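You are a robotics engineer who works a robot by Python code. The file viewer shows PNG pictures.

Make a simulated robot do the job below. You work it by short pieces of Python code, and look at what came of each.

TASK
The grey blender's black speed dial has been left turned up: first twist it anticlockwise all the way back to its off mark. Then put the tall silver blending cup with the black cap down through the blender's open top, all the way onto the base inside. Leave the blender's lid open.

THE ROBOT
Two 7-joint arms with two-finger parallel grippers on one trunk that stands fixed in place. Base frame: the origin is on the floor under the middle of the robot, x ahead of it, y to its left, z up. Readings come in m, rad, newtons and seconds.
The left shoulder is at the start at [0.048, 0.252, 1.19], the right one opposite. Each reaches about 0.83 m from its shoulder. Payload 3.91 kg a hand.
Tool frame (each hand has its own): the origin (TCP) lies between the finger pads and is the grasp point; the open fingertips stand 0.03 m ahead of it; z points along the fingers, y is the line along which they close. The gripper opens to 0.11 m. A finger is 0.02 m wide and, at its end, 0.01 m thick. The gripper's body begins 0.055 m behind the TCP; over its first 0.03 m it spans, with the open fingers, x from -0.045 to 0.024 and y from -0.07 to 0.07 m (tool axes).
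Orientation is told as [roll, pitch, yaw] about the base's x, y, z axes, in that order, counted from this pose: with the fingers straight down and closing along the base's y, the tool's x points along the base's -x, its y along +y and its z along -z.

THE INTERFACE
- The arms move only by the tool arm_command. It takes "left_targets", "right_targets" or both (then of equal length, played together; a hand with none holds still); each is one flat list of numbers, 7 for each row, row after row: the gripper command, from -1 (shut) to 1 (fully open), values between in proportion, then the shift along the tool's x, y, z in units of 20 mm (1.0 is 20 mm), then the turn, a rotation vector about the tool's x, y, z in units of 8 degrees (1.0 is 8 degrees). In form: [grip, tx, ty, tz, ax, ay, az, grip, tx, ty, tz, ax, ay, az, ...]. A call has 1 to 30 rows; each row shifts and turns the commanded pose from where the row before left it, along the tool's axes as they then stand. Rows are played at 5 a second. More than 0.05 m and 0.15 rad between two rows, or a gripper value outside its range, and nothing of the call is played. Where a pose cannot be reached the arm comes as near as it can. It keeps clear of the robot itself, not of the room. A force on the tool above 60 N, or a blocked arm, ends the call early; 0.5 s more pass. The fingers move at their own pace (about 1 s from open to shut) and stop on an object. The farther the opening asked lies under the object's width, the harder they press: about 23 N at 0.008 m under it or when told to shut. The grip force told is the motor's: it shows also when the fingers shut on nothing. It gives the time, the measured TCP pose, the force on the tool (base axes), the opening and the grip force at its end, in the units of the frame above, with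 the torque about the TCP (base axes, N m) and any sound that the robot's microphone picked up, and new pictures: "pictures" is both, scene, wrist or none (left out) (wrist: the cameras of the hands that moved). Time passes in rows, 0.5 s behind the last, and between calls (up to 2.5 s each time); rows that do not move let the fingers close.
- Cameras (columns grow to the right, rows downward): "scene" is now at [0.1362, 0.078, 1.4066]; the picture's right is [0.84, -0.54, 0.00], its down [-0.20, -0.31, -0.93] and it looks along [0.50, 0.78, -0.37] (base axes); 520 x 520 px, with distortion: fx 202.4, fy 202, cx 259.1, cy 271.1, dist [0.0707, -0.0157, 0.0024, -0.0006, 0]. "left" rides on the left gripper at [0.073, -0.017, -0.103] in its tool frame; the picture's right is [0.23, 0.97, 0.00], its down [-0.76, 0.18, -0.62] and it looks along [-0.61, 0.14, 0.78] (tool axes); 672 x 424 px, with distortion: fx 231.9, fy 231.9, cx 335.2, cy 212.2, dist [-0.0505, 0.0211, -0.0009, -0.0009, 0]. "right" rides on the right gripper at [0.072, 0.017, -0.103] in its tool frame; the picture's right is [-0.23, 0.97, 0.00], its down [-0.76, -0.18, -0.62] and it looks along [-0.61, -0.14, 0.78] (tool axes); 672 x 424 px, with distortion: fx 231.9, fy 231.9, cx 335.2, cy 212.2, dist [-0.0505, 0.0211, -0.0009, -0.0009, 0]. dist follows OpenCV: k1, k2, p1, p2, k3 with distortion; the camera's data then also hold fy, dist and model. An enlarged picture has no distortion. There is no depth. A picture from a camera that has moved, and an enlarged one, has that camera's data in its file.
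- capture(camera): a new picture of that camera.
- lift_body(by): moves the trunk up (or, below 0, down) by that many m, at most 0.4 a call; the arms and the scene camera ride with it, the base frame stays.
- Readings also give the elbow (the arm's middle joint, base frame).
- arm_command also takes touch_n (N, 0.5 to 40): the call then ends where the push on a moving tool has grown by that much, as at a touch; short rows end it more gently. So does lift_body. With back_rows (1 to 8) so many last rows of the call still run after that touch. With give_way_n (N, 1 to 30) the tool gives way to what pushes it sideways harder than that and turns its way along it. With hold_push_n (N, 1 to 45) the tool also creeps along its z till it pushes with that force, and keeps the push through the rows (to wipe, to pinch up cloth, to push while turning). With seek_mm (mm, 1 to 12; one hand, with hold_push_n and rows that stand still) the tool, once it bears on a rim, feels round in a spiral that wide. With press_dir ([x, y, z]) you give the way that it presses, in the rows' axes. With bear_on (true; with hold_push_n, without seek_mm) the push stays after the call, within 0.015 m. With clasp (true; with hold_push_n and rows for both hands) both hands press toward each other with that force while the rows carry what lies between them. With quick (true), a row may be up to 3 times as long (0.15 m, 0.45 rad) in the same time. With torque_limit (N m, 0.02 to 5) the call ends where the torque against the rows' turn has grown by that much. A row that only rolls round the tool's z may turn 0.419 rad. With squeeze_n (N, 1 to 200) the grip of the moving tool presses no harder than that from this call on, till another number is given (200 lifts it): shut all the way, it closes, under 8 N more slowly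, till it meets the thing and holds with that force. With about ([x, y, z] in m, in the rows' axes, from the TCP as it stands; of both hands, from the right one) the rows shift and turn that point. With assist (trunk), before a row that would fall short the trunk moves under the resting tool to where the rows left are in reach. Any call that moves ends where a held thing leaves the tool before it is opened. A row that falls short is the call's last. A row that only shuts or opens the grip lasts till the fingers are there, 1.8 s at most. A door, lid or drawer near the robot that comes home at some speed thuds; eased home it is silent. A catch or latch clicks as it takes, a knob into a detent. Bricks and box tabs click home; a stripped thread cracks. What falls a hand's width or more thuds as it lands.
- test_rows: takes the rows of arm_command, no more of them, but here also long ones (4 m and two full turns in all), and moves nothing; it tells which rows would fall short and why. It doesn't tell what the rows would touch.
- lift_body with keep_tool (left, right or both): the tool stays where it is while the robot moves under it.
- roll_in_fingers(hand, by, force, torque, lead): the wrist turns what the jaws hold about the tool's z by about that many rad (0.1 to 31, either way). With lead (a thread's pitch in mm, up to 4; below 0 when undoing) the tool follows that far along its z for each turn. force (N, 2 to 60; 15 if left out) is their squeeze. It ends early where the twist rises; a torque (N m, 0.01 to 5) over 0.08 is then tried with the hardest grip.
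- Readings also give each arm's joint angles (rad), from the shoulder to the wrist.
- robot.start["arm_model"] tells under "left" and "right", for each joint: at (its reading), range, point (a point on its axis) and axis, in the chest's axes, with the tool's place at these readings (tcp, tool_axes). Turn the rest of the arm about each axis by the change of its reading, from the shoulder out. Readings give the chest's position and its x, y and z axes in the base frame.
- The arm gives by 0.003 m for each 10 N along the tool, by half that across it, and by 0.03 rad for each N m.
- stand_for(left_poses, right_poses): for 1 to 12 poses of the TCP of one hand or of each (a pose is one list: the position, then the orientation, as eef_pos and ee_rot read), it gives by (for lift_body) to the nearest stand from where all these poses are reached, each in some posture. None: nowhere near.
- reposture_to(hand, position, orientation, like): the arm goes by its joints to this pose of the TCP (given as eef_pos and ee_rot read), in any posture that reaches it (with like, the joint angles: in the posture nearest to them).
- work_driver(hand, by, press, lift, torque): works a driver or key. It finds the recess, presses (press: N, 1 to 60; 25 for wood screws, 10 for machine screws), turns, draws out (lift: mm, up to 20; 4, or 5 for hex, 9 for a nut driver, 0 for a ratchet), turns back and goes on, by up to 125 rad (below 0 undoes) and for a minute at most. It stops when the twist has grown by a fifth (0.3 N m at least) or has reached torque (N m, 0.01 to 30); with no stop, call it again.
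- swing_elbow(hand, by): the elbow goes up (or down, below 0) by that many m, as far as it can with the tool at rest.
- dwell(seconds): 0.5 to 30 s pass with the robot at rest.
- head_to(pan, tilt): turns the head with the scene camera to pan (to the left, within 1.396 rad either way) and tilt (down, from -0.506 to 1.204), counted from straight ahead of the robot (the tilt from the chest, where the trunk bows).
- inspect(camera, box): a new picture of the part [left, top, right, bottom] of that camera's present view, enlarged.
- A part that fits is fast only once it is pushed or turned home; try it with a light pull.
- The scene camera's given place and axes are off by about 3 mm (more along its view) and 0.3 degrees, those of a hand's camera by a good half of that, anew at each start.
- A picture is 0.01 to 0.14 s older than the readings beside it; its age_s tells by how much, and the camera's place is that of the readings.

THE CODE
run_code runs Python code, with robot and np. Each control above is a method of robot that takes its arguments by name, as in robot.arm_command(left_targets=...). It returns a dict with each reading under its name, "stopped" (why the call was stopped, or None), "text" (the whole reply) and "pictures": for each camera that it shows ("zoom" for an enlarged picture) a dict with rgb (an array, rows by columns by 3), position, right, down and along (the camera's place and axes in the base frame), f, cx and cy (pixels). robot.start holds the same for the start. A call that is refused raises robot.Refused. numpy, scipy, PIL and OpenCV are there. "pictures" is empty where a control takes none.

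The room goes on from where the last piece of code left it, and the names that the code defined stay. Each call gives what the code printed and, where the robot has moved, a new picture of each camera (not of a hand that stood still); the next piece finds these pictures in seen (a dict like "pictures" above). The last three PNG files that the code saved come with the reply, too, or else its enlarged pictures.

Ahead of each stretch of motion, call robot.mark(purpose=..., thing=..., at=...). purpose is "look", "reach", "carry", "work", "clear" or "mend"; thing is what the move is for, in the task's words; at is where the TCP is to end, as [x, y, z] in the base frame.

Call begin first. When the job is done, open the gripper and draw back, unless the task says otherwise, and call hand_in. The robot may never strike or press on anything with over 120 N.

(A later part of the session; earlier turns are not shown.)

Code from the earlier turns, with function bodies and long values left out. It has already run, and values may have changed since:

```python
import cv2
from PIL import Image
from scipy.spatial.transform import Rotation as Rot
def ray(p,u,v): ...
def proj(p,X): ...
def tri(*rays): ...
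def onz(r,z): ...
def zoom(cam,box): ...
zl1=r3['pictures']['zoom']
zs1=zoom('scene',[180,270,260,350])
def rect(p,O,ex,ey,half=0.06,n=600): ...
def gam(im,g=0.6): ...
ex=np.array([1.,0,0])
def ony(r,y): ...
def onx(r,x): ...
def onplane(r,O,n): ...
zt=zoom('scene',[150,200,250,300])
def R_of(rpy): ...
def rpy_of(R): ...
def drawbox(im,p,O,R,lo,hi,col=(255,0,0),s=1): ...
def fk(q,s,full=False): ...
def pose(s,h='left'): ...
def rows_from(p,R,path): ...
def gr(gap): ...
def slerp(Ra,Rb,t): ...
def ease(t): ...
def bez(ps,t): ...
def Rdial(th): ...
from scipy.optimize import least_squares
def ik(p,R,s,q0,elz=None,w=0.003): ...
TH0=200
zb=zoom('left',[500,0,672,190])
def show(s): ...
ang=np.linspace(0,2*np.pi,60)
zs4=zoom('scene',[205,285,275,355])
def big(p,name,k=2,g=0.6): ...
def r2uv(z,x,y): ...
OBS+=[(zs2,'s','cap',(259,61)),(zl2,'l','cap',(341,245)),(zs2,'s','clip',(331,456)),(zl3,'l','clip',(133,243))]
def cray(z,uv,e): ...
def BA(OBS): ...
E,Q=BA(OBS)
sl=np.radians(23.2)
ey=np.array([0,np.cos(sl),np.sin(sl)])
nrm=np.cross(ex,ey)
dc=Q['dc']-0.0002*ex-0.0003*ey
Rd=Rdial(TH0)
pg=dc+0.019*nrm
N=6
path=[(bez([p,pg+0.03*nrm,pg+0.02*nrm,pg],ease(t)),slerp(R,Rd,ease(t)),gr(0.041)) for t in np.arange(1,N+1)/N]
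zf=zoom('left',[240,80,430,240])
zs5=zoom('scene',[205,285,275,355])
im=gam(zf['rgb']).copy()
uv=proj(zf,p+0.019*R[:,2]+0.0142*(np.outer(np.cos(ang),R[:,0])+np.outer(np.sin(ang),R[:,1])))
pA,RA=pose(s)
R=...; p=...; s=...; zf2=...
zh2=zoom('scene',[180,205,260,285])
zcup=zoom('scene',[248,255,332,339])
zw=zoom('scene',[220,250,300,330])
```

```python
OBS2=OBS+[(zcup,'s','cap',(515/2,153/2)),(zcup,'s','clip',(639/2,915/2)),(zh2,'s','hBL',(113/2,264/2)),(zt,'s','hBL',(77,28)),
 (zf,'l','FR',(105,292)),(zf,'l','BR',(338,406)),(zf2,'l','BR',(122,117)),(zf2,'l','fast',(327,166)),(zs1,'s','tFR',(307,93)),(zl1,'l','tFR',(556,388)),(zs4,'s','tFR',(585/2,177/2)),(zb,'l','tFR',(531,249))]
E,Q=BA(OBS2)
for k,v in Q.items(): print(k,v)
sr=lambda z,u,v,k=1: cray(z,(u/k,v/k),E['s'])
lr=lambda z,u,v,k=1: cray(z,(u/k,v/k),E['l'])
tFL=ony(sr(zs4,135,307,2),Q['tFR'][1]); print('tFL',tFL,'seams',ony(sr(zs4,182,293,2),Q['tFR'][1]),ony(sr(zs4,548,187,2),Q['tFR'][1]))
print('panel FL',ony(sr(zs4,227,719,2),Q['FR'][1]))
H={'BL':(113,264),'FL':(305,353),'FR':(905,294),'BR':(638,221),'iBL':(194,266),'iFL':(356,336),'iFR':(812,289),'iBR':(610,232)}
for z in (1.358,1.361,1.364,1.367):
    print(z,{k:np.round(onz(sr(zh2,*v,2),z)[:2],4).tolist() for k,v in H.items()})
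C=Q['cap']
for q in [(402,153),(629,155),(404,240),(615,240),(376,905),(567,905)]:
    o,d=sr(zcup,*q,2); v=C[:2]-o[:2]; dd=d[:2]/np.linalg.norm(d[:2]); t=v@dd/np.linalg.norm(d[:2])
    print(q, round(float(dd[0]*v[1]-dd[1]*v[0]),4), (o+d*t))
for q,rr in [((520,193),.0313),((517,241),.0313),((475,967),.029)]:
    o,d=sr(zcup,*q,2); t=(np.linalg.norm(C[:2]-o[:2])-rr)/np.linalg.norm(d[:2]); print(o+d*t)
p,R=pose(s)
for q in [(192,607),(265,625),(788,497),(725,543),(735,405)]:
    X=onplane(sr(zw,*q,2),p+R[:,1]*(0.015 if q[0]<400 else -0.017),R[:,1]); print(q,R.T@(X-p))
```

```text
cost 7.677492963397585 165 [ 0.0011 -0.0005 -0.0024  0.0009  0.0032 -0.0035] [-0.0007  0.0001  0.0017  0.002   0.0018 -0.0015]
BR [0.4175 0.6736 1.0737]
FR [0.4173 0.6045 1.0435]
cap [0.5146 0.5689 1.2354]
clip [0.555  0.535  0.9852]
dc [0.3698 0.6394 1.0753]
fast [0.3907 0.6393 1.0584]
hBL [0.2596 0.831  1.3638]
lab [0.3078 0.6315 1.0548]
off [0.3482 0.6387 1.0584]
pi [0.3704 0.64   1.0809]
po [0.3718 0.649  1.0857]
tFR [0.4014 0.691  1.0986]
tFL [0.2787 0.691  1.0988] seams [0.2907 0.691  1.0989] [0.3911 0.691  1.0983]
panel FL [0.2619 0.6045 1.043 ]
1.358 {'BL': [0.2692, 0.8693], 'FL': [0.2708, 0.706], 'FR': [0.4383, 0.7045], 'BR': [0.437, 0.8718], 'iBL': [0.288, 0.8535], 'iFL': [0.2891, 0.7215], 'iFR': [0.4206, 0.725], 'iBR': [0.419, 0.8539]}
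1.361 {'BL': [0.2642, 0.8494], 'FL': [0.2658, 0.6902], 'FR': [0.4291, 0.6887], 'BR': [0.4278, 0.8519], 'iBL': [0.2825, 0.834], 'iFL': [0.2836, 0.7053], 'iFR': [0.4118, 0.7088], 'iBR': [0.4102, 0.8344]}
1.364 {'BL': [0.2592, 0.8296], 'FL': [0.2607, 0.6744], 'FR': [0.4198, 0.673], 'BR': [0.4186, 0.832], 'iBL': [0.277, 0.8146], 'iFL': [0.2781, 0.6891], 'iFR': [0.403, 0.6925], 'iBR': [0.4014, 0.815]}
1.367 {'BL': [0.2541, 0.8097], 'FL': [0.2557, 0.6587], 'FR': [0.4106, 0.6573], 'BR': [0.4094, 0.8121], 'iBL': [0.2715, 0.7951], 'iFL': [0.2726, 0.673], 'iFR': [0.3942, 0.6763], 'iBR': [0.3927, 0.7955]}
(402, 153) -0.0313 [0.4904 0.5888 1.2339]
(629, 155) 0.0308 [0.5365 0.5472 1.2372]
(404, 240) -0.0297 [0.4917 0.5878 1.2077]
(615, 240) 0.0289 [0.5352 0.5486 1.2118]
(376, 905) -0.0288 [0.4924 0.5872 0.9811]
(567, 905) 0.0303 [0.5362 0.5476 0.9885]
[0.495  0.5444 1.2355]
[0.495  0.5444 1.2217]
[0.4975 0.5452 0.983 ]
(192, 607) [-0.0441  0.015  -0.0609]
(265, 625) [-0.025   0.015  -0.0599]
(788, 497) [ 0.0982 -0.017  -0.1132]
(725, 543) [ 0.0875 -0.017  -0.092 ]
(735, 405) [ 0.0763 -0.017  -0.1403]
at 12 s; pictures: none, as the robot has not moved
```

```python
def Rg(phi,psi):
    f,a=np.radians([phi,psi]); z=np.array([np.cos(f)*np.cos(a),np.cos(f)*np.sin(a),-np.sin(f)]); x=np.array([np.sin(f)*np.cos(a),np.sin(f)*np.sin(a),np.cos(f)])
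    return np.stack([x,np.cross(z,x),z],1)
def boxpts(lo_,hi_,n=5):
    g=[np.linspace(a,b,n) for a,b in zip(lo_,hi_)]; return np.array(np.meshgrid(*g)).reshape(3,-1).T
def handpts(gap):
    h=gap/2
    return np.vstack([boxpts((-.01,h,0.005),(.01,h+.01,.03)),boxpts((-.01,-h-.01,0.005),(.01,-h,.03)),boxpts((-.01,h,-.055),(.01,h+.016,.005)),boxpts((-.01,-h-.016,-.055),(.01,-h,.005)),
      boxpts((-.024,-.062,-.105),(.024,.062,-.055),9),boxpts((-.045,-.025,-.11),(-.02,.025,-.06)),boxpts((.06,-.04,-.14),(.1,.0,-.09)),boxpts((-.045,-.045,-.23),(.045,.045,-.11))])
HC=np.array([0.340,0.752]); ZR=1.364; ZF=1.0987; LC=0.2524
def dbox(X,lo_,hi_): return np.linalg.norm(np.maximum(0,np.maximum(np.array(lo_)-X,X-np.array(hi_))),axis=1)
def dblend(X):
    d=[]
    for hi_,ho,z0,z1 in ((.062,.08,1.228,ZR),(.05,.062,1.09,1.232)):
        for sx in (-1,1):
            a,b=sorted((sx*hi_,sx*ho))
            d.append(dbox(X,(HC[0]+a,HC[1]-ho,z0),(HC[0]+b,HC[1]+ho,z1))); d.append(dbox(X,(HC[0]-ho,HC[1]+a,z0),(HC[0]+ho,HC[1]+b,z1)))
    d.append(dbox(X,(.26,.825,1.37),(.42,.85,1.54)))
    return np.min(d)
def dcup(X): return np.hypot(np.maximum(0,np.linalg.norm(X[:,:2]-C[:2],axis=1)-0.031),np.maximum(0,X[:,2]-C[2])).min()
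PHI=57; Rc=Rg(PHI,40); G=C-[0,0,0.009]; pc=G-0.016*Rc[:,2]
p,R=pose(s); q=np.array(s['left_joint angles'])
p1=p+0.028*nrm
path2=[(p,R,gr(0.040)),(p+0.008*nrm,R,gr(0.040)),(p1,R,gr(0.040))]
ctrl=[p1,p1+0.10*nrm+[-0.01,0,0],np.array([0.37,0.52,1.33]),pc-0.11*Rc[:,2],pc-0.05*Rc[:,2],pc]
N=19
for t in np.arange(1,N+1)/N:
    u=1-(1-t)**1.35
    path2.append((bez(ctrl,u),slerp(R,Rc,ease(np.clip((t-0.04)/0.80,0,1))),gr(0.04+0.05*np.clip((t-0.1)/0.45,0,1))))
for p_,R_,g in path2:
    q,e,pt=ik(p_,R_,s,q); X=p_+handpts((g+1)*.055)@R_.T
    print(p_,np.round(q,2),round(e,4),pt[3],round(dcup(X),3),round(dblend(X),3))
rows2=rows_from(p,R,path2); A=np.array(rows2).reshape(-1,7); print(np.linalg.norm(A[:,1:4],axis=1).max(),np.linalg.norm(A[:,4:],axis=1).max())
print(robot.test_rows(left_targets=rows2)['text'])
def cup_pose(B,alpha,psi,taz=237):
    a=np.radians(taz); Tl=Rot.from_rotvec(np.radians(alpha)*np.array([-np.sin(a),np.cos(a),0])).as_matrix()
    R_=Tl@Rg(PHI,psi); return np.array(B)+Tl[:,2]*(LC-0.009)-0.016*R_[:,2],R_
for B,al,ps in [((.50,.57,1.15),3,45),((.43,.58,1.385),10,50),((*HC,1.385),19,60),((*HC,1.33),15,65),((*HC,1.28),9,68),((*HC,1.23),3,72),((*HC,1.18),0,76),((*HC,1.099),0,85),((*HC,1.17),0,85)]:
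    p_,R_=cup_pose(B,al,ps); q,e,pt=ik(p_,R_,s,q)
    print(p_,np.round(q,2),round(e,4),pt[3],round(dblend(p_+handpts(.06)@R_.T),3),round(dblend(np.linspace(pt[3],pt[5],20)),3))
```

```text
[0.3716 0.6319 1.0919] [ 2.18  1.49 -2.02  1.67 -1.94  1.64 -0.45] 0.0 [0.0637 0.5804 1.2661] 0.007 0.021
[0.3716 0.6287 1.0993] [ 2.19  1.49 -2.01  1.68 -1.94  1.66 -0.45] 0.0 [0.0641 0.5803 1.2672] 0.007 0.022
[0.3716 0.6209 1.1176] [ 2.21  1.48 -1.99  1.7  -1.93  1.71 -0.44] 0.0 [0.0655 0.5799 1.2705] 0.008 0.027
[0.3692 0.6062 1.1509] [ 2.27  1.47 -1.95  1.73 -1.9   1.81 -0.43] 0.0 [0.0681 0.579  1.2767] 0.015 0.029
[0.3696 0.5913 1.1837] [ 2.31  1.44 -1.91  1.74 -1.87  1.89 -0.4 ] 0.0 [0.0744 0.5771 1.2857] 0.032 0.043
[0.3731 0.5773 1.2139] [ 2.35  1.4  -1.88  1.73 -1.83  1.95 -0.33] 0.0 [0.0829 0.574  1.2966] 0.063 0.056
[0.3796 0.565  1.2401] [ 2.38  1.36 -1.85  1.71 -1.79  1.98 -0.25] 0.0 [0.0923 0.57   1.3079] 0.081 0.062
[0.3887 0.5549 1.2617] [ 2.4   1.31 -1.82  1.67 -1.76  1.99 -0.14] 0.0 [0.1014 0.5655 1.3185] 0.074 0.069
[0.3997 0.5472 1.2783] [ 2.41  1.28 -1.8   1.64 -1.74  1.98 -0.03] 0.0 [0.1096 0.561  1.3272] 0.07 0.074
[0.412  0.5418 1.2899] [ 2.41  1.25 -1.78  1.6  -1.73  1.95  0.09] 0.0 [0.1163 0.5572 1.3334] 0.067 0.077
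[0.4249 0.5387 1.2969] [ 2.4   1.23 -1.77  1.58 -1.73  1.91  0.22] 0.0 [0.1216 0.5543 1.3371] 0.066 0.078
[0.4377 0.5375 1.2997] [ 2.39  1.21 -1.76  1.56 -1.74  1.87  0.35] 0.0 [0.1254 0.5525 1.3384] 0.057 0.078
[0.45   0.5379 1.2989] [ 2.37  1.21 -1.76  1.55 -1.76  1.81  0.47] 0.0 [0.1279 0.5517 1.3377] 0.049 0.078
[0.4613 0.5395 1.2952] [ 2.35  1.21 -1.75  1.55 -1.78  1.76  0.6 ] 0.0 [0.1295 0.5517 1.3356] 0.041 0.078
[0.4714 0.5421 1.2894] [ 2.33  1.21 -1.75  1.55 -1.81  1.71  0.71] 0.0 [0.1303 0.5522 1.3325] 0.034 0.078
[0.4801 0.5453 1.2821] [ 2.31  1.22 -1.76  1.55 -1.83  1.66  0.81] 0.0 [0.1309 0.5528 1.329 ] 0.027 0.079
[0.4875 0.5489 1.274 ] [ 2.29  1.22 -1.76  1.55 -1.86  1.61  0.89] 0.0 [0.1314 0.5535 1.3255] 0.02 0.079
[0.4937 0.5524 1.2655] [ 2.27  1.22 -1.77  1.55 -1.87  1.58  0.94] 0.0 [0.1321 0.5539 1.3225] 0.015 0.079
[0.4987 0.5559 1.2574] [ 2.25  1.22 -1.77  1.54 -1.88  1.55  0.95] 0.0 [0.1335 0.5538 1.3203] 0.014 0.079
[0.5028 0.559  1.25  ] [ 2.24  1.22 -1.78  1.53 -1.89  1.53  0.95] 0.0 [0.135  0.5536 1.3185] 0.014 0.079
[0.506  0.5616 1.2438] [ 2.23  1.22 -1.79  1.52 -1.89  1.51  0.95] 0.0 [0.1361 0.5534 1.317 ] 0.014 0.079
[0.508  0.5633 1.2398] [ 2.22  1.22 -1.79  1.51 -1.89  1.5   0.94] 0.0 [0.1369 0.5533 1.316 ] 0.014 0.079
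1.822263411427462 1.0276699718112958
every row is in reach
[0.4865 0.5526 1.406 ] [ 2.47  1.02 -1.73  1.27 -1.89  1.79  0.85] 0.0 [0.1578 0.5191 1.3865] 0.095 0.179
[0.4002 0.536  1.6364] [ 2.81  0.54 -1.8   0.52 -2.    1.93  0.43] 0.0002 [0.1536 0.3961 1.5178] 0.255 0.333
[0.2904 0.6747 1.625 ] [ 2.97  0.92 -1.72  0.87 -2.31  1.92  0.39] 0.0001 [0.0852 0.4981 1.4655] 0.128 0.267
[0.3003 0.6886 1.5758] [ 2.91  1.02 -1.74  0.98 -2.31  1.97  0.52] 0.0 [0.087  0.5197 1.4365] 0.096 0.238
[0.3149 0.7103 1.5323] [ 2.84  1.05 -1.75  0.93 -2.28  1.96  0.56] 0.0 [0.0968 0.5253 1.4233] 0.074 0.215
[0.33   0.7324 1.486 ] [ 2.75  1.06 -1.76  0.83 -2.25  1.94  0.6 ] 0.0 [0.1106 0.527  1.4124] 0.056 0.189
[0.3379 0.7435 1.4368] [ 2.68  1.13 -1.78  0.9  -2.23  1.94  0.7 ] 0.0 [0.1104 0.54   1.3873] 0.046 0.156
[0.3392 0.7433 1.3558] [ 2.58  1.3  -1.81  1.16 -2.22  1.95  1.  ] 0.0 [0.0901 0.5643 1.3368] 0.014 0.104
[0.3392 0.7433 1.4268] [ 2.65  1.12 -1.81  0.88 -2.25  1.96  0.85] 0.0 [0.1174 0.5373 1.3877] 0.039 0.151
at 12 s; pictures: scene
```

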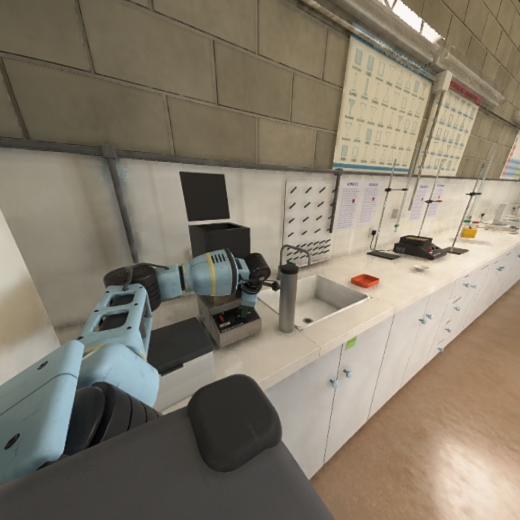

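```python
PHI=55; Rc=Rg(PHI,40); G=C-[0,0,0.009]; pc=G-0.016*Rc[:,2]
p,R=pose(s)
p1=p+0.032*nrm
pathA=[(p,R,gr(0.040)),(p+0.008*nrm,R,gr(0.040)),(p+0.02*nrm,R,gr(0.040)),(p1,R,gr(0.040))]
ctrl=[p1,p1+0.10*nrm+[-0.015,0,0],np.array([0.37,0.52,1.325]),pc-0.11*Rc[:,2],pc-0.05*Rc[:,2],pc]
N=19; pathB=[]
for t in np.arange(1,N+1)/N:
    u=(1-(1-t)**1.45)**1.15
    pathB.append((bez(ctrl,u),slerp(R,Rc,ease(np.clip((t-0.07)/0.77,0,1))),gr(0.04+0.05*np.clip((t-0.12)/0.45,0,1))))
print(min(dcup(p_+handpts((g+1)*.055)@R_.T) for p_,R_,g in pathB))
t=robot.test_rows(left_targets=rows_from(p,R,pathA+pathB))['text']; print(t)
if 'every row' in t:
    robot.mark(purpose='clear',thing="the blender's black speed dial",at=p1.tolist())
    s=robot.arm_command(left_targets=rows_from(p,R,pathA),pictures='none'); print(s['stopped'],pose(s)[0]-p1)
    zf3=zoom('left',[240,80,430,240])
    if s['stopped'] is None:
        robot.mark(purpose='reach',thing='the tall silver blending cup with the black cap',at=pc.tolist())
        s=robot.arm_command(left_targets=rows_from(p1,R,pathB),pictures='none'); show(s)
        p,R=pose(s); print(R.T@(p-pc),np.degrees(Rot.from_matrix(Rc.T@R).as_rotvec()))
        zs7=zoom('scene',[205,285,275,355]); zs8=zoom('scene',[250,225,330,305]); zl8=zoom('left',[230,90,450,280])
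        Image.fromarray(gam(np.hstack([rect(zf3,dc+0.005*nrm,ex,ey,0.04,520),zs7['rgb']]))).save('rect.png')
        big(zs8,'c.png')
        im=gam(zl8['rgb']).copy()
        uv=proj(zl8,p+0.016*R[:,2]+[0,0,0.009]+0.031*np.stack([np.cos(ang),np.sin(ang),0*ang],1))
        cv2.polylines(im,[np.round(uv).astype(np.int32)],True,(255,0,0),1,cv2.LINE_AA); Image.fromarray(im).save('d.png')
```

```text
0.013751795521141662
every row is in reach
None [-0.0016 -0.0006  0.001 ]
stopped None
time_s: 17.8
left_eef_pos: [0.5066, 0.5641, 1.2401]
left_ee_rot: [0.005, 0.611, -2.433]
left_wrist_force: [0.1, 0.6, 0.3]
left_wrist_torque: [0.0, 0.0, -0.02]
left_finger_gap: 0.0904
left_gripper_force: 0.0
left_joint angles: [2.229, 1.237, -1.798, 1.552, -1.923, 1.484, 0.979]
left_elbow: [0.1334, 0.5571, 1.3163]
left joints allow a turn about the tool's z of: [4.014, -1.92]
trunk travel left (down, up): [-0.508, 0.007]
chest position: [-0.0104, 0.0007, 1.2561]
chest axes: [[0.988, 0.0, -0.1548], [0.0, 1.0, 0.0], [0.1548, 0.0, 0.988]]
head pan, tilt: [0.998, 0.375]
[ 0.0003 -0.0015 -0.0005] [ 0.0573  0.0089 -0.4909]
at 18 s; pictures: scene, left, rect.png, c.png, d.png
```

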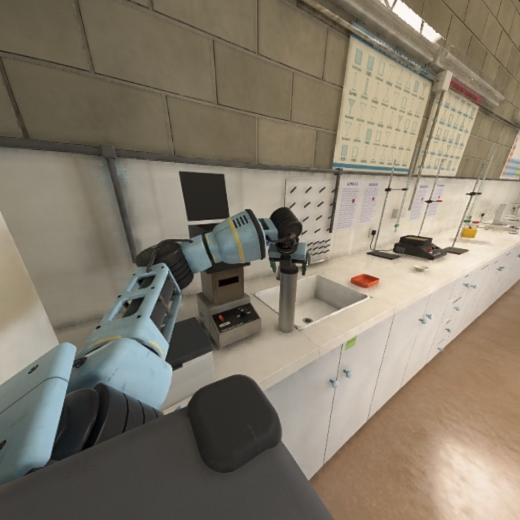

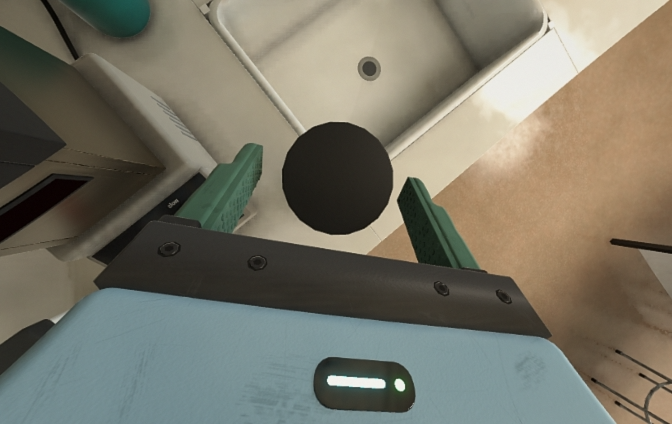

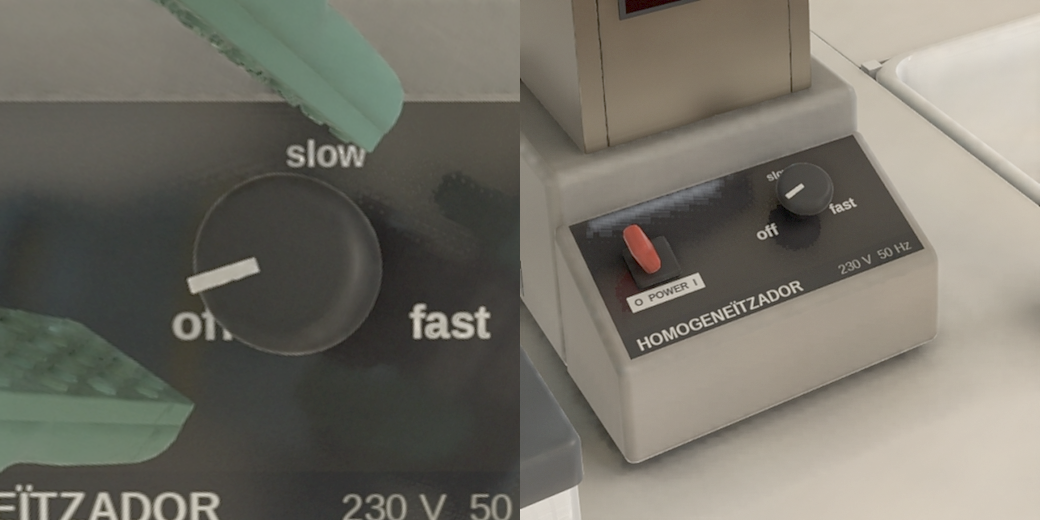

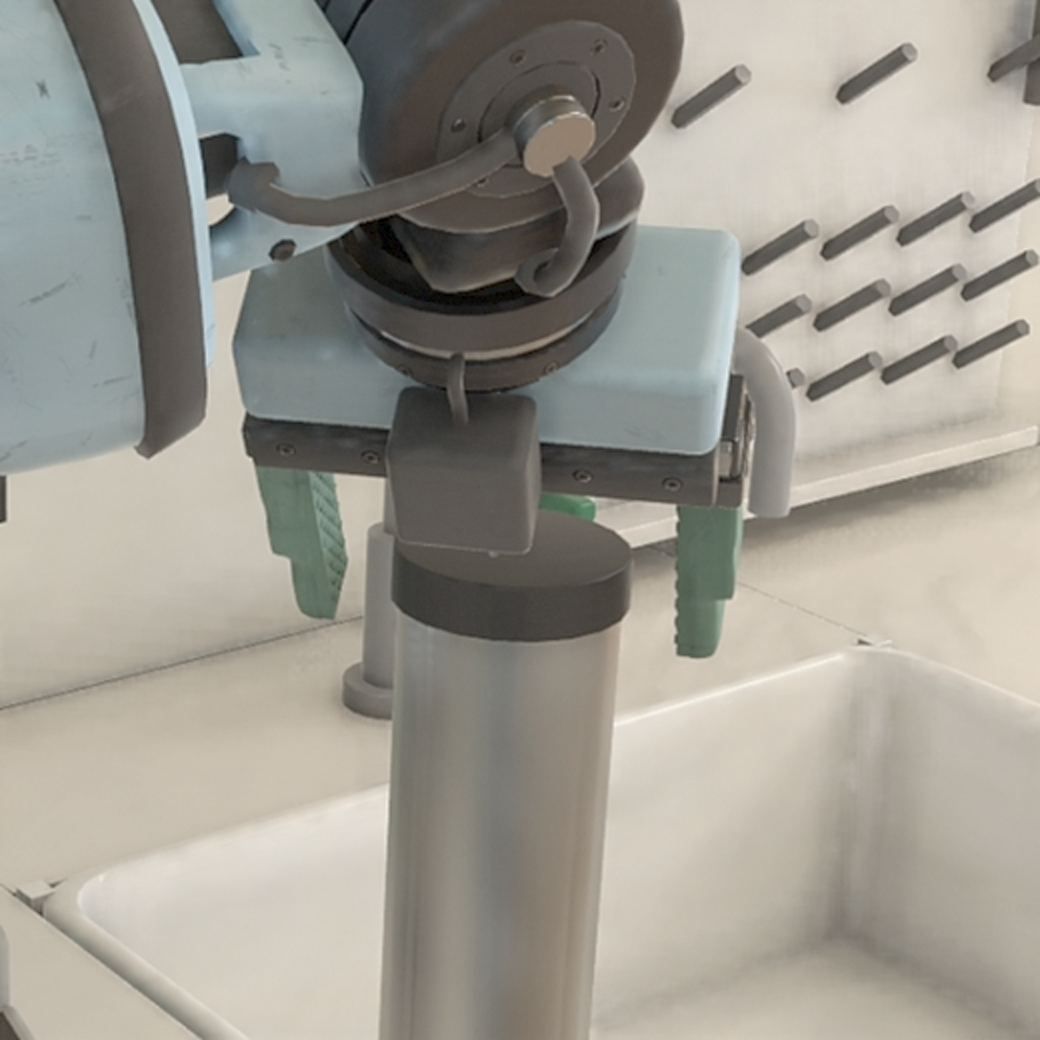

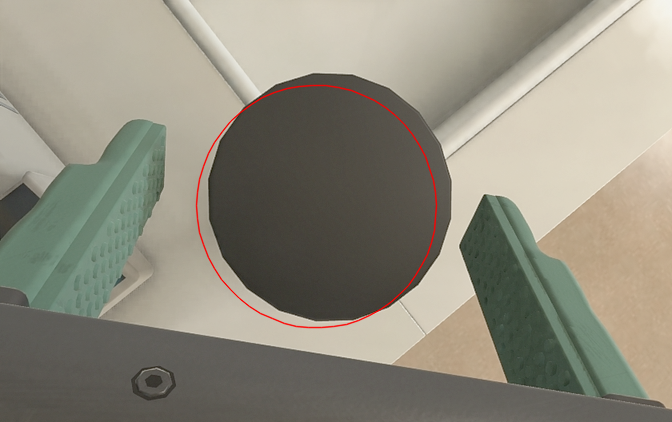

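```python
OBS3=OBS2+[(zl8,'l','cap',(330,197))]
E,Q=BA(OBS3); C=Q['cap']; print(C)
p,R=pose(s)
pc=C-[0,0,0.0095]-0.014*R[:,2]; print(pc-p)
robot.mark(purpose='reach',thing='the tall silver blending cup with the black cap',at=pc.tolist())
s=robot.arm_command(left_targets=rows_from(p,R,[(pc,R,gr(0.078)),(pc,R,-1)]),squeeze_n=200,pictures='none'); show(s)
pG,RG=pose(s)
zl9=zoom('left',[230,90,450,280])
if 0.054<s['left_finger_gap']<0.066:
    robot.mark(purpose='carry',thing='the tall silver blending cup with the black cap',at=[0.339,0.743,1.356])
    cp,cR=pc+[0,0,0.04],R
    s=robot.arm_command(left_targets=rows_from(pc,R,[(pc+[0,0,h],R,-1) for h in (0.005,0.015,0.028,0.04)]),pictures='none'); show(s)
    zs9=zoom('scene',[235,230,345,340]); zl10=zoom('left',[230,90,450,280]); big(zs9,'c.png'); Image.fromarray(gam(np.vstack([zl9['rgb'],zl10['rgb']]))).save('d.png')
```

```text
cost 10.021477346256304 168 [ 0.0011 -0.001  -0.0021  0.0017  0.0037 -0.0032] [-0.0008  0.0012  0.0011  0.0027  0.0017 -0.0017]
[0.5162 0.5703 1.2356]
[ 0.0034  0.001  -0.0025]
stopped None
time_s: 19.2
left_eef_pos: [0.5099, 0.5646, 1.2386]
left_ee_rot: [0.002, 0.613, -2.434]
left_wrist_force: [-1.6, 1.1, 3.1]
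left_wrist_torque: [0.06, 0.06, 0.0]
left_finger_gap: 0.0626
left_gripper_force: 22.7
left_joint angles: [2.22, 1.229, -1.796, 1.539, -1.927, 1.477, 0.979]
left_elbow: [0.1369, 0.5565, 1.3142]
left joints allow a turn about the tool's z of: [4.014, -1.92]
trunk travel left (down, up): [-0.508, 0.007]
chest position: [-0.0108, 0.0006, 1.2561]
chest axes: [[0.988, 0.0, -0.1544], [0.0, 1.0, 0.0001], [0.1544, -0.0001, 0.988]]
head pan, tilt: [0.998, 0.375]
stopped None
time_s: 20.4
left_eef_pos: [0.5108, 0.5629, 1.2781]
left_ee_rot: [0.006, 0.612, -2.432]
left_wrist_force: [0.9, 0.7, -3.2]
left_wrist_torque: [0.0, 0.09, 0.02]
left_finger_gap: 0.0626
left_gripper_force: 22.5
left_joint angles: [2.265, 1.187, -1.752, 1.473, -1.902, 1.546, 0.923]
left_elbow: [0.1401, 0.5515, 1.3286]
left joints allow a turn about the tool's z of: [3.84, -2.094]
trunk travel left (down, up): [-0.508, 0.007]
chest position: [-0.0103, 0.0009, 1.2561]
chest axes: [[0.9879, 0.0, -0.1548], [0.0, 1.0, -0.0002], [0.1548, 0.0001, 0.9879]]
head pan, tilt: [0.998, 0.375]
at 20 s; pictures: scene, left, c.png, d.png
```

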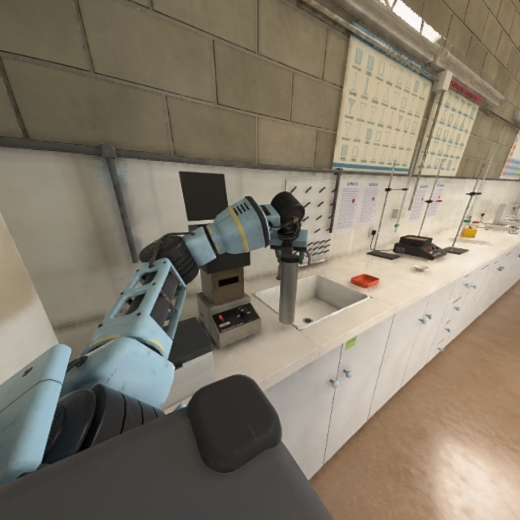

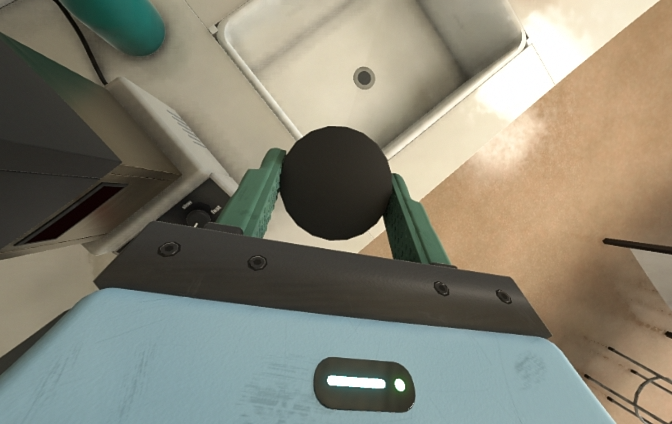

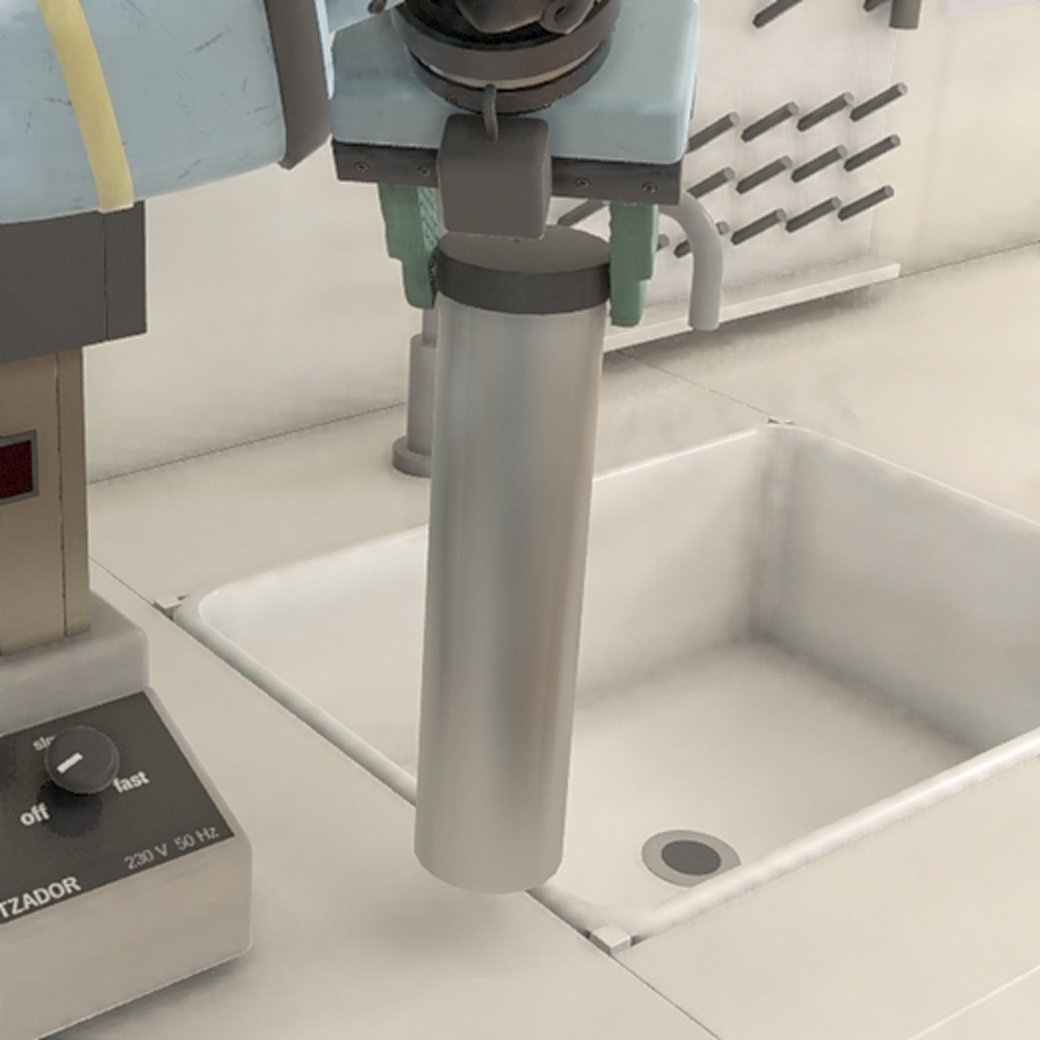

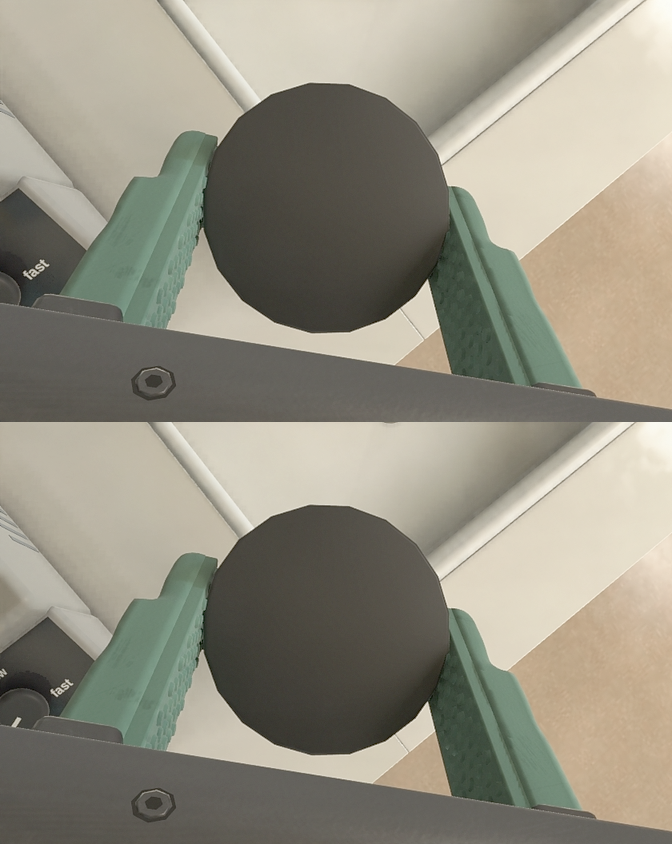

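```python
from scipy.interpolate import PchipInterpolator
Bt=RG.T@(C-[0,0,LC]-pG); At=RG.T@np.array([0,0,1.])   # cup bottom and axis in the tool frame
PSI0=np.degrees(np.arctan2(RG[1,2],RG[0,2])); print(Bt,At,PSI0)
def cup_pose(B,alpha,psi,taz=237):
    a=np.radians(taz); Tl=Rot.from_rotvec(np.radians(alpha)*np.array([-np.sin(a),np.cos(a),0])).as_matrix()
    R_=Tl@Rot.from_euler('z',psi-PSI0,degrees=True).as_matrix()@RG; return np.array(B)-R_@Bt,R_
def cuppts(p,R):
    a=R@At; u=np.cross(a,[1,0,0]); u/=np.linalg.norm(u); v=np.cross(a,u)
    return np.vstack([p+R@Bt+h*a+0.031*(np.outer(np.cos(ang),u)+np.outer(np.sin(ang),v)) for h in np.linspace(0,LC,40)])
def check(path,s):
    q=np.array(s['left_joint angles'])
    for p_,R_,g in path:
        q,e,pt=ik(p_,R_,s,q)
        print(p_,p_+R_@Bt,np.round(q,2),round(e,4),'hand',round(dblend(p_+handpts(.063)@R_.T),3),'cup',round(dblend(cuppts(p_,R_)),3),'arm',round(dblend(np.linspace(pt[3],pt[5],20)),3))
p,R=pose(s); B0=p+R@Bt
W=np.array([[*B0,0,PSI0],[0.497,0.572,1.16,2,43],[0.452,0.585,1.30,7,48],[0.405,0.618,1.372,11,53],[0.365,0.675,1.392,14.5,57],[0.337,0.745,1.384,16.5,60]])
L=np.r_[0,np.cumsum(np.linalg.norm(np.diff(W[:,:3],axis=0),axis=1))]; f=PchipInterpolator(L/L[-1],W)
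N=22
path3=[(*cup_pose(w[:3],w[3],w[4]),-1) for w in f(ease(np.arange(1,N+1)/N))]
W2=np.array([W[-1],[0.340,0.752,1.33,12,62],[0.340,0.752,1.28,6.5,65],[0.340,0.752,1.23,1.5,68],[0.340,0.752,1.18,0,74],[0.340,0.752,1.13,0,80],[0.340,0.752,1.099,0,80]])
f2=PchipInterpolator(-W2[:,2],W2)
path4=[(*cup_pose(w[:3],w[3],w[4]),-1) for w in f2(-np.linspace(1.37,1.099,14))]
check(path3+path4,s)
rows3=rows_from(p,R,path3); print(robot.test_rows(left_targets=rows3)['text'])
print(robot.test_rows(left_targets=rows_from(p,R,path3[1::2]+path4))['text'])
```

```text
[-0.14   -0.0007  0.2137] [ 0.5753  0.0016 -0.8179] 40.34289570477196
[0.5109 0.562  1.2813] [0.5172 0.5678 1.0259] [ 2.27  1.18 -1.75  1.47 -1.9   1.56  0.93] 0.0 hand 0.082 cup 0.112 arm 0.144
[0.51   0.5619 1.2904] [0.5165 0.5679 1.0351] [ 2.28  1.17 -1.75  1.46 -1.9   1.57  0.92] 0.0 hand 0.082 cup 0.111 arm 0.145
[0.5083 0.5616 1.3049] [0.515  0.5681 1.0496] [ 2.31  1.15 -1.74  1.44 -1.9   1.6   0.9 ] 0.0 hand 0.081 cup 0.11 arm 0.147
[0.5056 0.5612 1.324 ] [0.5128 0.5685 1.0687] [ 2.34  1.13 -1.73  1.41 -1.89  1.63  0.89] 0.0 hand 0.083 cup 0.108 arm 0.15
[0.5015 0.5606 1.3471] [0.5094 0.5692 1.0919] [ 2.37  1.11 -1.72  1.38 -1.89  1.67  0.87] 0.0 hand 0.09 cup 0.106 arm 0.155
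[0.496  0.5599 1.3736] [0.505  0.5702 1.1184] [ 2.41  1.08 -1.71  1.34 -1.89  1.72  0.84] 0.0 hand 0.088 cup 0.102 arm 0.163
[0.4892 0.559  1.4026] [0.4995 0.5714 1.1476] [ 2.46  1.04 -1.7   1.29 -1.9   1.76  0.82] 0.0 hand 0.09 cup 0.098 arm 0.172
[0.4809 0.5578 1.4338] [0.4928 0.5729 1.179 ] [ 2.5   1.   -1.69  1.23 -1.91  1.81  0.78] 0.0 hand 0.095 cup 0.093 arm 0.184
[0.4698 0.556  1.4668] [0.4841 0.575  1.2124] [ 2.56  0.95 -1.69  1.17 -1.93  1.85  0.75] 0.0 hand 0.111 cup 0.086 arm 0.198
[0.4561 0.5541 1.5003] [0.4733 0.5779 1.2465] [ 2.61  0.9  -1.69  1.11 -1.95  1.89  0.72] 0.0 hand 0.135 cup 0.077 arm 0.214
[0.4404 0.5527 1.5328] [0.4607 0.5818 1.2798] [ 2.67  0.86 -1.69  1.04 -1.98  1.93  0.68] 0.0 hand 0.162 cup 0.068 arm 0.23
[0.4231 0.5529 1.5633] [0.4467 0.5874 1.3112] [ 2.72  0.81 -1.7   0.97 -2.01  1.96  0.64] 0.0 hand 0.19 cup 0.058 arm 0.248
[0.4022 0.5581 1.5937] [0.4291 0.5982 1.3428] [ 2.78  0.76 -1.71  0.88 -2.04  1.97  0.59] 0.0 hand 0.216 cup 0.044 arm 0.268
[0.3801 0.5671 1.6167] [0.4104 0.6131 1.3672] [ 2.83  0.73 -1.73  0.82 -2.08  1.98  0.54] 0.0 hand 0.219 cup 0.029 arm 0.282
[0.3586 0.5803 1.6287] [0.3925 0.6321 1.3808] [ 2.88  0.75 -1.75  0.82 -2.12  1.98  0.52] 0.0 hand 0.211 cup 0.023 arm 0.286
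[0.338  0.5996 1.6359] [0.3752 0.6571 1.3898] [ 2.92  0.77 -1.76  0.83 -2.16  1.97  0.49] 0.0 hand 0.197 cup 0.024 arm 0.286
[0.3226 0.6191 1.6368] [0.3621 0.6806 1.392 ] [ 2.95  0.81 -1.78  0.84 -2.19  1.96  0.47] 0.0 hand 0.18 cup 0.022 arm 0.283
[0.3114 0.6371 1.6353] [0.3525 0.7013 1.3914] [ 2.97  0.84 -1.78  0.84 -2.22  1.95  0.44] 0.0 hand 0.164 cup 0.019 arm 0.279
[0.3032 0.653  1.6328] [0.3454 0.7191 1.3896] [ 2.97  0.86 -1.75  0.84 -2.26  1.93  0.42] 0.0 hand 0.149 cup 0.017 arm 0.275
[0.2977 0.6657 1.6299] [0.3406 0.7329 1.3872] [ 2.97  0.88 -1.74  0.83 -2.29  1.92  0.4 ] 0.0 hand 0.137 cup 0.02 arm 0.271
[0.2947 0.674  1.6274] [0.3379 0.7419 1.3849] [ 2.97  0.89 -1.73  0.83 -2.31  1.91  0.38] 0.0 hand 0.129 cup 0.026 arm 0.269
[0.2937 0.677  1.6264] [0.337 0.745 1.384] [ 2.97  0.9  -1.73  0.83 -2.31  1.91  0.38] 0.0 hand 0.126 cup 0.028 arm 0.268
[0.2973 0.6833 1.6139] [0.3381 0.7477 1.37  ] [ 2.95  0.93 -1.73  0.85 -2.31  1.91  0.39] 0.0 hand 0.114 cup 0.027 arm 0.26
[0.3027 0.6926 1.5952] [0.3395 0.7508 1.3492] [ 2.93  0.96 -1.73  0.87 -2.3   1.91  0.42] 0.0 hand 0.097 cup 0.026 arm 0.249
[0.3078 0.7006 1.5765] [0.34   0.752  1.3283] [ 2.91  0.99 -1.74  0.88 -2.29  1.92  0.44] 0.0 hand 0.083 cup 0.024 arm 0.238
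[0.3133 0.7087 1.5579] [0.34   0.752  1.3075] [ 2.88  1.01 -1.74  0.88 -2.28  1.92  0.46] 0.0 hand 0.073 cup 0.022 arm 0.228
[0.3192 0.7174 1.5389] [0.34   0.752  1.2866] [ 2.85  1.02 -1.75  0.86 -2.27  1.92  0.48] 0.0 hand 0.065 cup 0.023 arm 0.218
[0.3249 0.7259 1.5195] [0.34   0.752  1.2658] [ 2.82  1.04 -1.75  0.84 -2.26  1.92  0.5 ] 0.0 hand 0.058 cup 0.024 arm 0.207
[0.3307 0.7344 1.4997] [0.34   0.752  1.2449] [ 2.78  1.05 -1.76  0.81 -2.25  1.91  0.51] 0.0 hand 0.05 cup 0.022 arm 0.195
[0.3342 0.7394 1.4792] [0.34   0.752  1.2241] [ 2.75  1.08 -1.76  0.85 -2.24  1.91  0.55] 0.0 hand 0.046 cup 0.019 arm 0.182
[0.3365 0.7424 1.4585] [0.34   0.752  1.2032] [ 2.72  1.12 -1.77  0.9  -2.24  1.92  0.62] 0.0 hand 0.045 cup 0.019 arm 0.168
[0.3379 0.7438 1.4377] [0.34   0.752  1.1824] [ 2.7   1.17 -1.77  0.97 -2.24  1.93  0.7 ] 0.0 hand 0.045 cup 0.019 arm 0.154
[0.3383 0.7437 1.4169] [0.34   0.752  1.1615] [ 2.67  1.21 -1.78  1.04 -2.24  1.94  0.78] 0.0 hand 0.031 cup 0.019 arm 0.14
[0.3387 0.7436 1.3961] [0.34   0.752  1.1407] [ 2.64  1.25 -1.79  1.11 -2.24  1.95  0.86] 0.0 hand 0.021 cup 0.019 arm 0.127
[0.3388 0.7436 1.3752] [0.34   0.752  1.1198] [ 2.62  1.3  -1.8   1.18 -2.24  1.94  0.91] 0.0 hand 0.013 cup 0.019 arm 0.114
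[0.3388 0.7436 1.3544] [0.34  0.752 1.099] [ 2.6   1.35 -1.81  1.24 -2.23  1.92  0.95] 0.0 hand 0.011 cup 0.019 arm 0.102
every row is in reach
every row is in reach
at 20 s; pictures: scene
```

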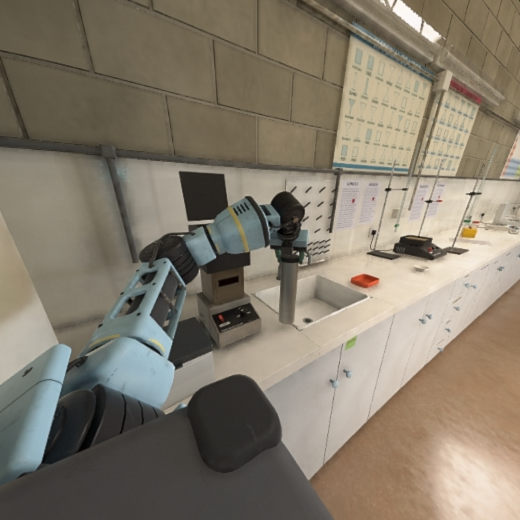

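```python
W=np.array([[*B0,0,PSI0],[0.497,0.572,1.16,2,43],[0.452,0.585,1.30,6.5,48],[0.405,0.618,1.372,10,52],[0.365,0.675,1.392,12.5,56],[0.337,0.745,1.382,14,59]])
L=np.r_[0,np.cumsum(np.linalg.norm(np.diff(W[:,:3],axis=0),axis=1))]; f=PchipInterpolator(L/L[-1],W)
path3=[(*cup_pose(w[:3],w[3],w[4]),-1) for w in f(ease(np.arange(1,N+1)/N))]
check(path3[12::3],s)
rows3=rows_from(p,R,path3); t=robot.test_rows(left_targets=rows3)['text']; print(t)
def cproj(z,X,c):
    e=E[c]; A=np.stack([z['right'],z['down'],z['along']],1); Rr=Rot.from_rotvec(A@e[3:]); z2=dict(z); z2['position']=z['position']+A@e[:3]
    for k in ('right','down','along'): z2[k]=Rr.apply(np.array(z[k]))
    return proj(z2,X)
def overlay(z,p,R,name,c='s',k=2):
    im=cv2.resize(gam(z['rgb']),None,fx=k,fy=k,interpolation=cv2.INTER_CUBIC)
    a=R@At; u=np.cross(a,[1,0,0]); u/=np.linalg.norm(u); v=np.cross(a,u)
    for h,rr in ((0,.0297),(LC/2,.0297),(LC,.0315)):
        uv=cproj(z,p+R@Bt+h*a+rr*(np.outer(np.cos(ang),u)+np.outer(np.sin(ang),v)),c)*k
        cv2.polylines(im,[np.round(uv).astype(np.int32)],True,(255,0,0),1,cv2.LINE_AA)
    Image.fromarray(im).save(name)
if 'every row' in t:
    robot.mark(purpose='carry',thing='the tall silver blending cup with the black cap',at=path3[-1][0].tolist())
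    s=robot.arm_command(left_targets=rows3,pictures='none'); show(s)
    p,R=pose(s); print(p-path3[-1][0],p+R@Bt)
    zs10=zoom('scene',[150,120,290,260]); overlay(zs10,p,R,'c.png'); zl11=zoom('left',[230,90,450,280]); overlay(zl11,p,R,'d.png','l',1)
```

```text
[0.4037 0.5607 1.5944] [0.429  0.5982 1.343 ] [ 2.8   0.75 -1.76  0.85 -2.    1.95  0.57] 0.0001 hand 0.216 cup 0.044 arm 0.273
[0.3418 0.6062 1.6379] [0.3751 0.6573 1.3898] [ 2.93  0.73 -1.82  0.71 -2.11  1.94  0.43] 0.0 hand 0.191 cup 0.025 arm 0.298
[0.3085 0.6617 1.6349] [0.3453 0.7192 1.3887] [ 2.97  0.79 -1.81  0.66 -2.21  1.89  0.34] 0.0 hand 0.143 cup 0.018 arm 0.289
[0.2994 0.686  1.6277] [0.337 0.745 1.382] [ 2.97  0.82 -1.79  0.65 -2.25  1.86  0.31] 0.0 hand 0.119 cup 0.027 arm 0.281
every row is in reach
stopped None
time_s: 25.3
left_eef_pos: [0.3002, 0.6862, 1.6284]
left_ee_rot: [0.013, 0.855, -2.106]
left_wrist_force: [-0.1, -0.2, -4.7]
left_wrist_torque: [-0.06, 0.04, 0.02]
left_finger_gap: 0.0616
left_gripper_force: 20.9
left_joint angles: [2.964, 0.82, -1.803, 0.634, -2.243, 1.847, 0.302]
left_elbow: [0.0969, 0.4757, 1.4862]
left joints allow a turn about the tool's z of: [3.142, -2.793]
trunk travel left (down, up): [-0.508, 0.007]
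chest position: [-0.0107, 0.0009, 1.2566]
chest axes: [[0.9884, 0.0, -0.1521], [0.0, 1.0, -0.0002], [0.1521, 0.0002, 0.9884]]
head pan, tilt: [0.997, 0.375]
[0.0008 0.0002 0.0007] [0.3374 0.7448 1.3825]
at 25 s; pictures: scene, left, c.png, d.png
```

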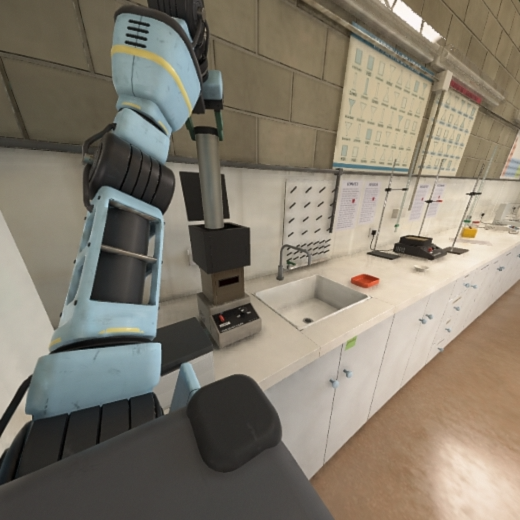

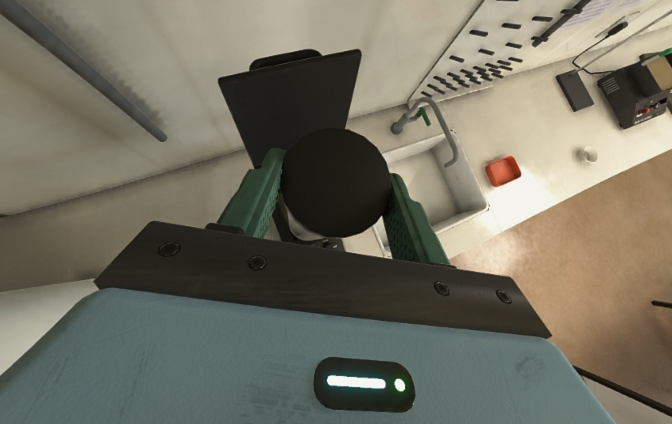

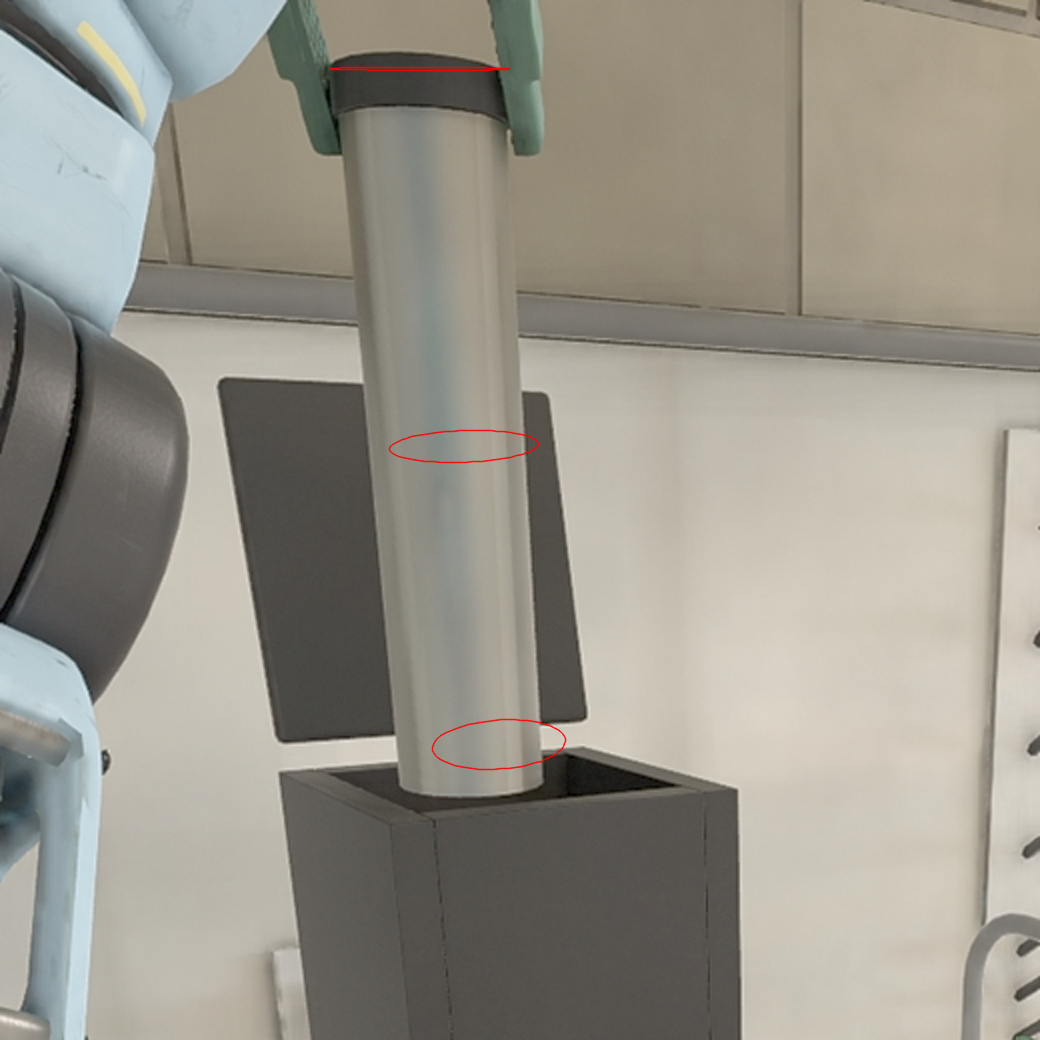

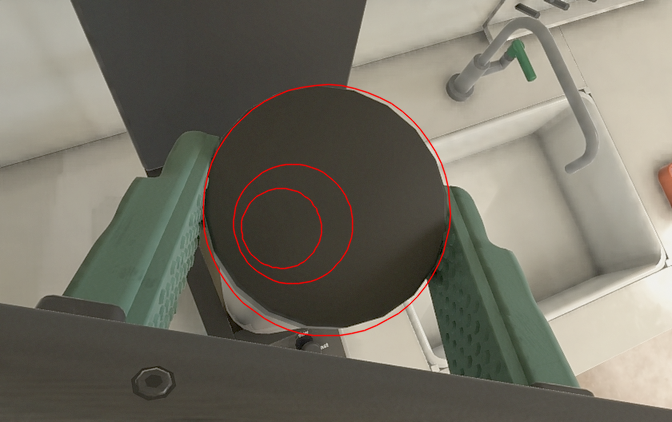

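```python
zs11=zoom('scene',[180,195,260,275]); big(zs11,'c.png')
zs12=zoom('scene',[170,95,250,175]); big(zs12,'c2.png')
zl12=zoom('left',[250,170,380,260]); big(zl12,'d.png',2,0.5)
def linedist(r,T,a):
    o,d=r; n=np.cross(d,a); n/=np.linalg.norm(n); return abs((T-o)@n)
def circdist(r,T,a):
    return np.linalg.norm(onplane(r,T,a)-T)
def fitcup(sil,bot,top,T0,a0):
    def un(x): 
        a=np.array([x[3],x[4],1.]); return x[:3],a/np.linalg.norm(a)
    def cd(r,Cn,a,rad):
        u=np.cross(a,[1,0,0]); u/=np.linalg.norm(u); v=np.cross(a,u); aa=np.linspace(0,2*np.pi,1500)
        X=Cn+rad*(np.outer(np.cos(aa),u)+np.outer(np.sin(aa),v)); dd=np.linalg.norm(np.cross(X-r[0],r[1]),axis=1).min()
        return dd*np.sign(circdist(r,Cn,a)-rad)
    def f(x):
        T,a=un(x)
        return [linedist(r,T,a)-0.0297 for r in sil]+[cd(r,T-LC*a,a,0.0297) for r in bot]+[cd(r,T,a,0.0313) for r in top]+list(0.05*(T-T0))
    z=least_squares(f,np.r_[T0,a0[:2]/a0[2]],diff_step=None,x_scale=[.001]*3+[.004]*2); T,a=un(z.x); print('res',np.round(z.fun*1000,1))
    return T,a
T0=p+R@Bt+LC*(R@At)
T_,a_=fitcup([sr(zs10,*q,2) for q in [(344,160),(398,780),(511,180),(543,775)]],[sr(zs10,470,797,2),lr(zl11,224,295),lr(zl11,262,334),lr(zl11,236,323)],[lr(zl11,320,85),lr(zl11,446,205),lr(zl11,240,120),lr(zl11,410,120),sr(zs10,415,52,2)],T0,np.array([-.02,-.04,1]))
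print(T0,T_,a_,T_-LC*a_,np.degrees(np.arccos(a_[2])),R.T@a_,np.degrees(np.arcsin(-(R.T@a_)[2])))
```

```text
res [ 0.4  1.  -0.3 -0.   1.2 -0.8  0.1 -0.3  0.1  0.  -0.4  0.7  0.9  0.1  0.2 -0.1]
[0.3046 0.694  1.6276] [0.3066 0.697  1.626 ] [-0.0065 -0.029   0.9996] [0.3083 0.7044 1.3737] 1.7026623871053874 [ 0.7357  0.018  -0.6771] 42.615094361876736
at 25 s; pictures: c.png, c2.png, d.png
```

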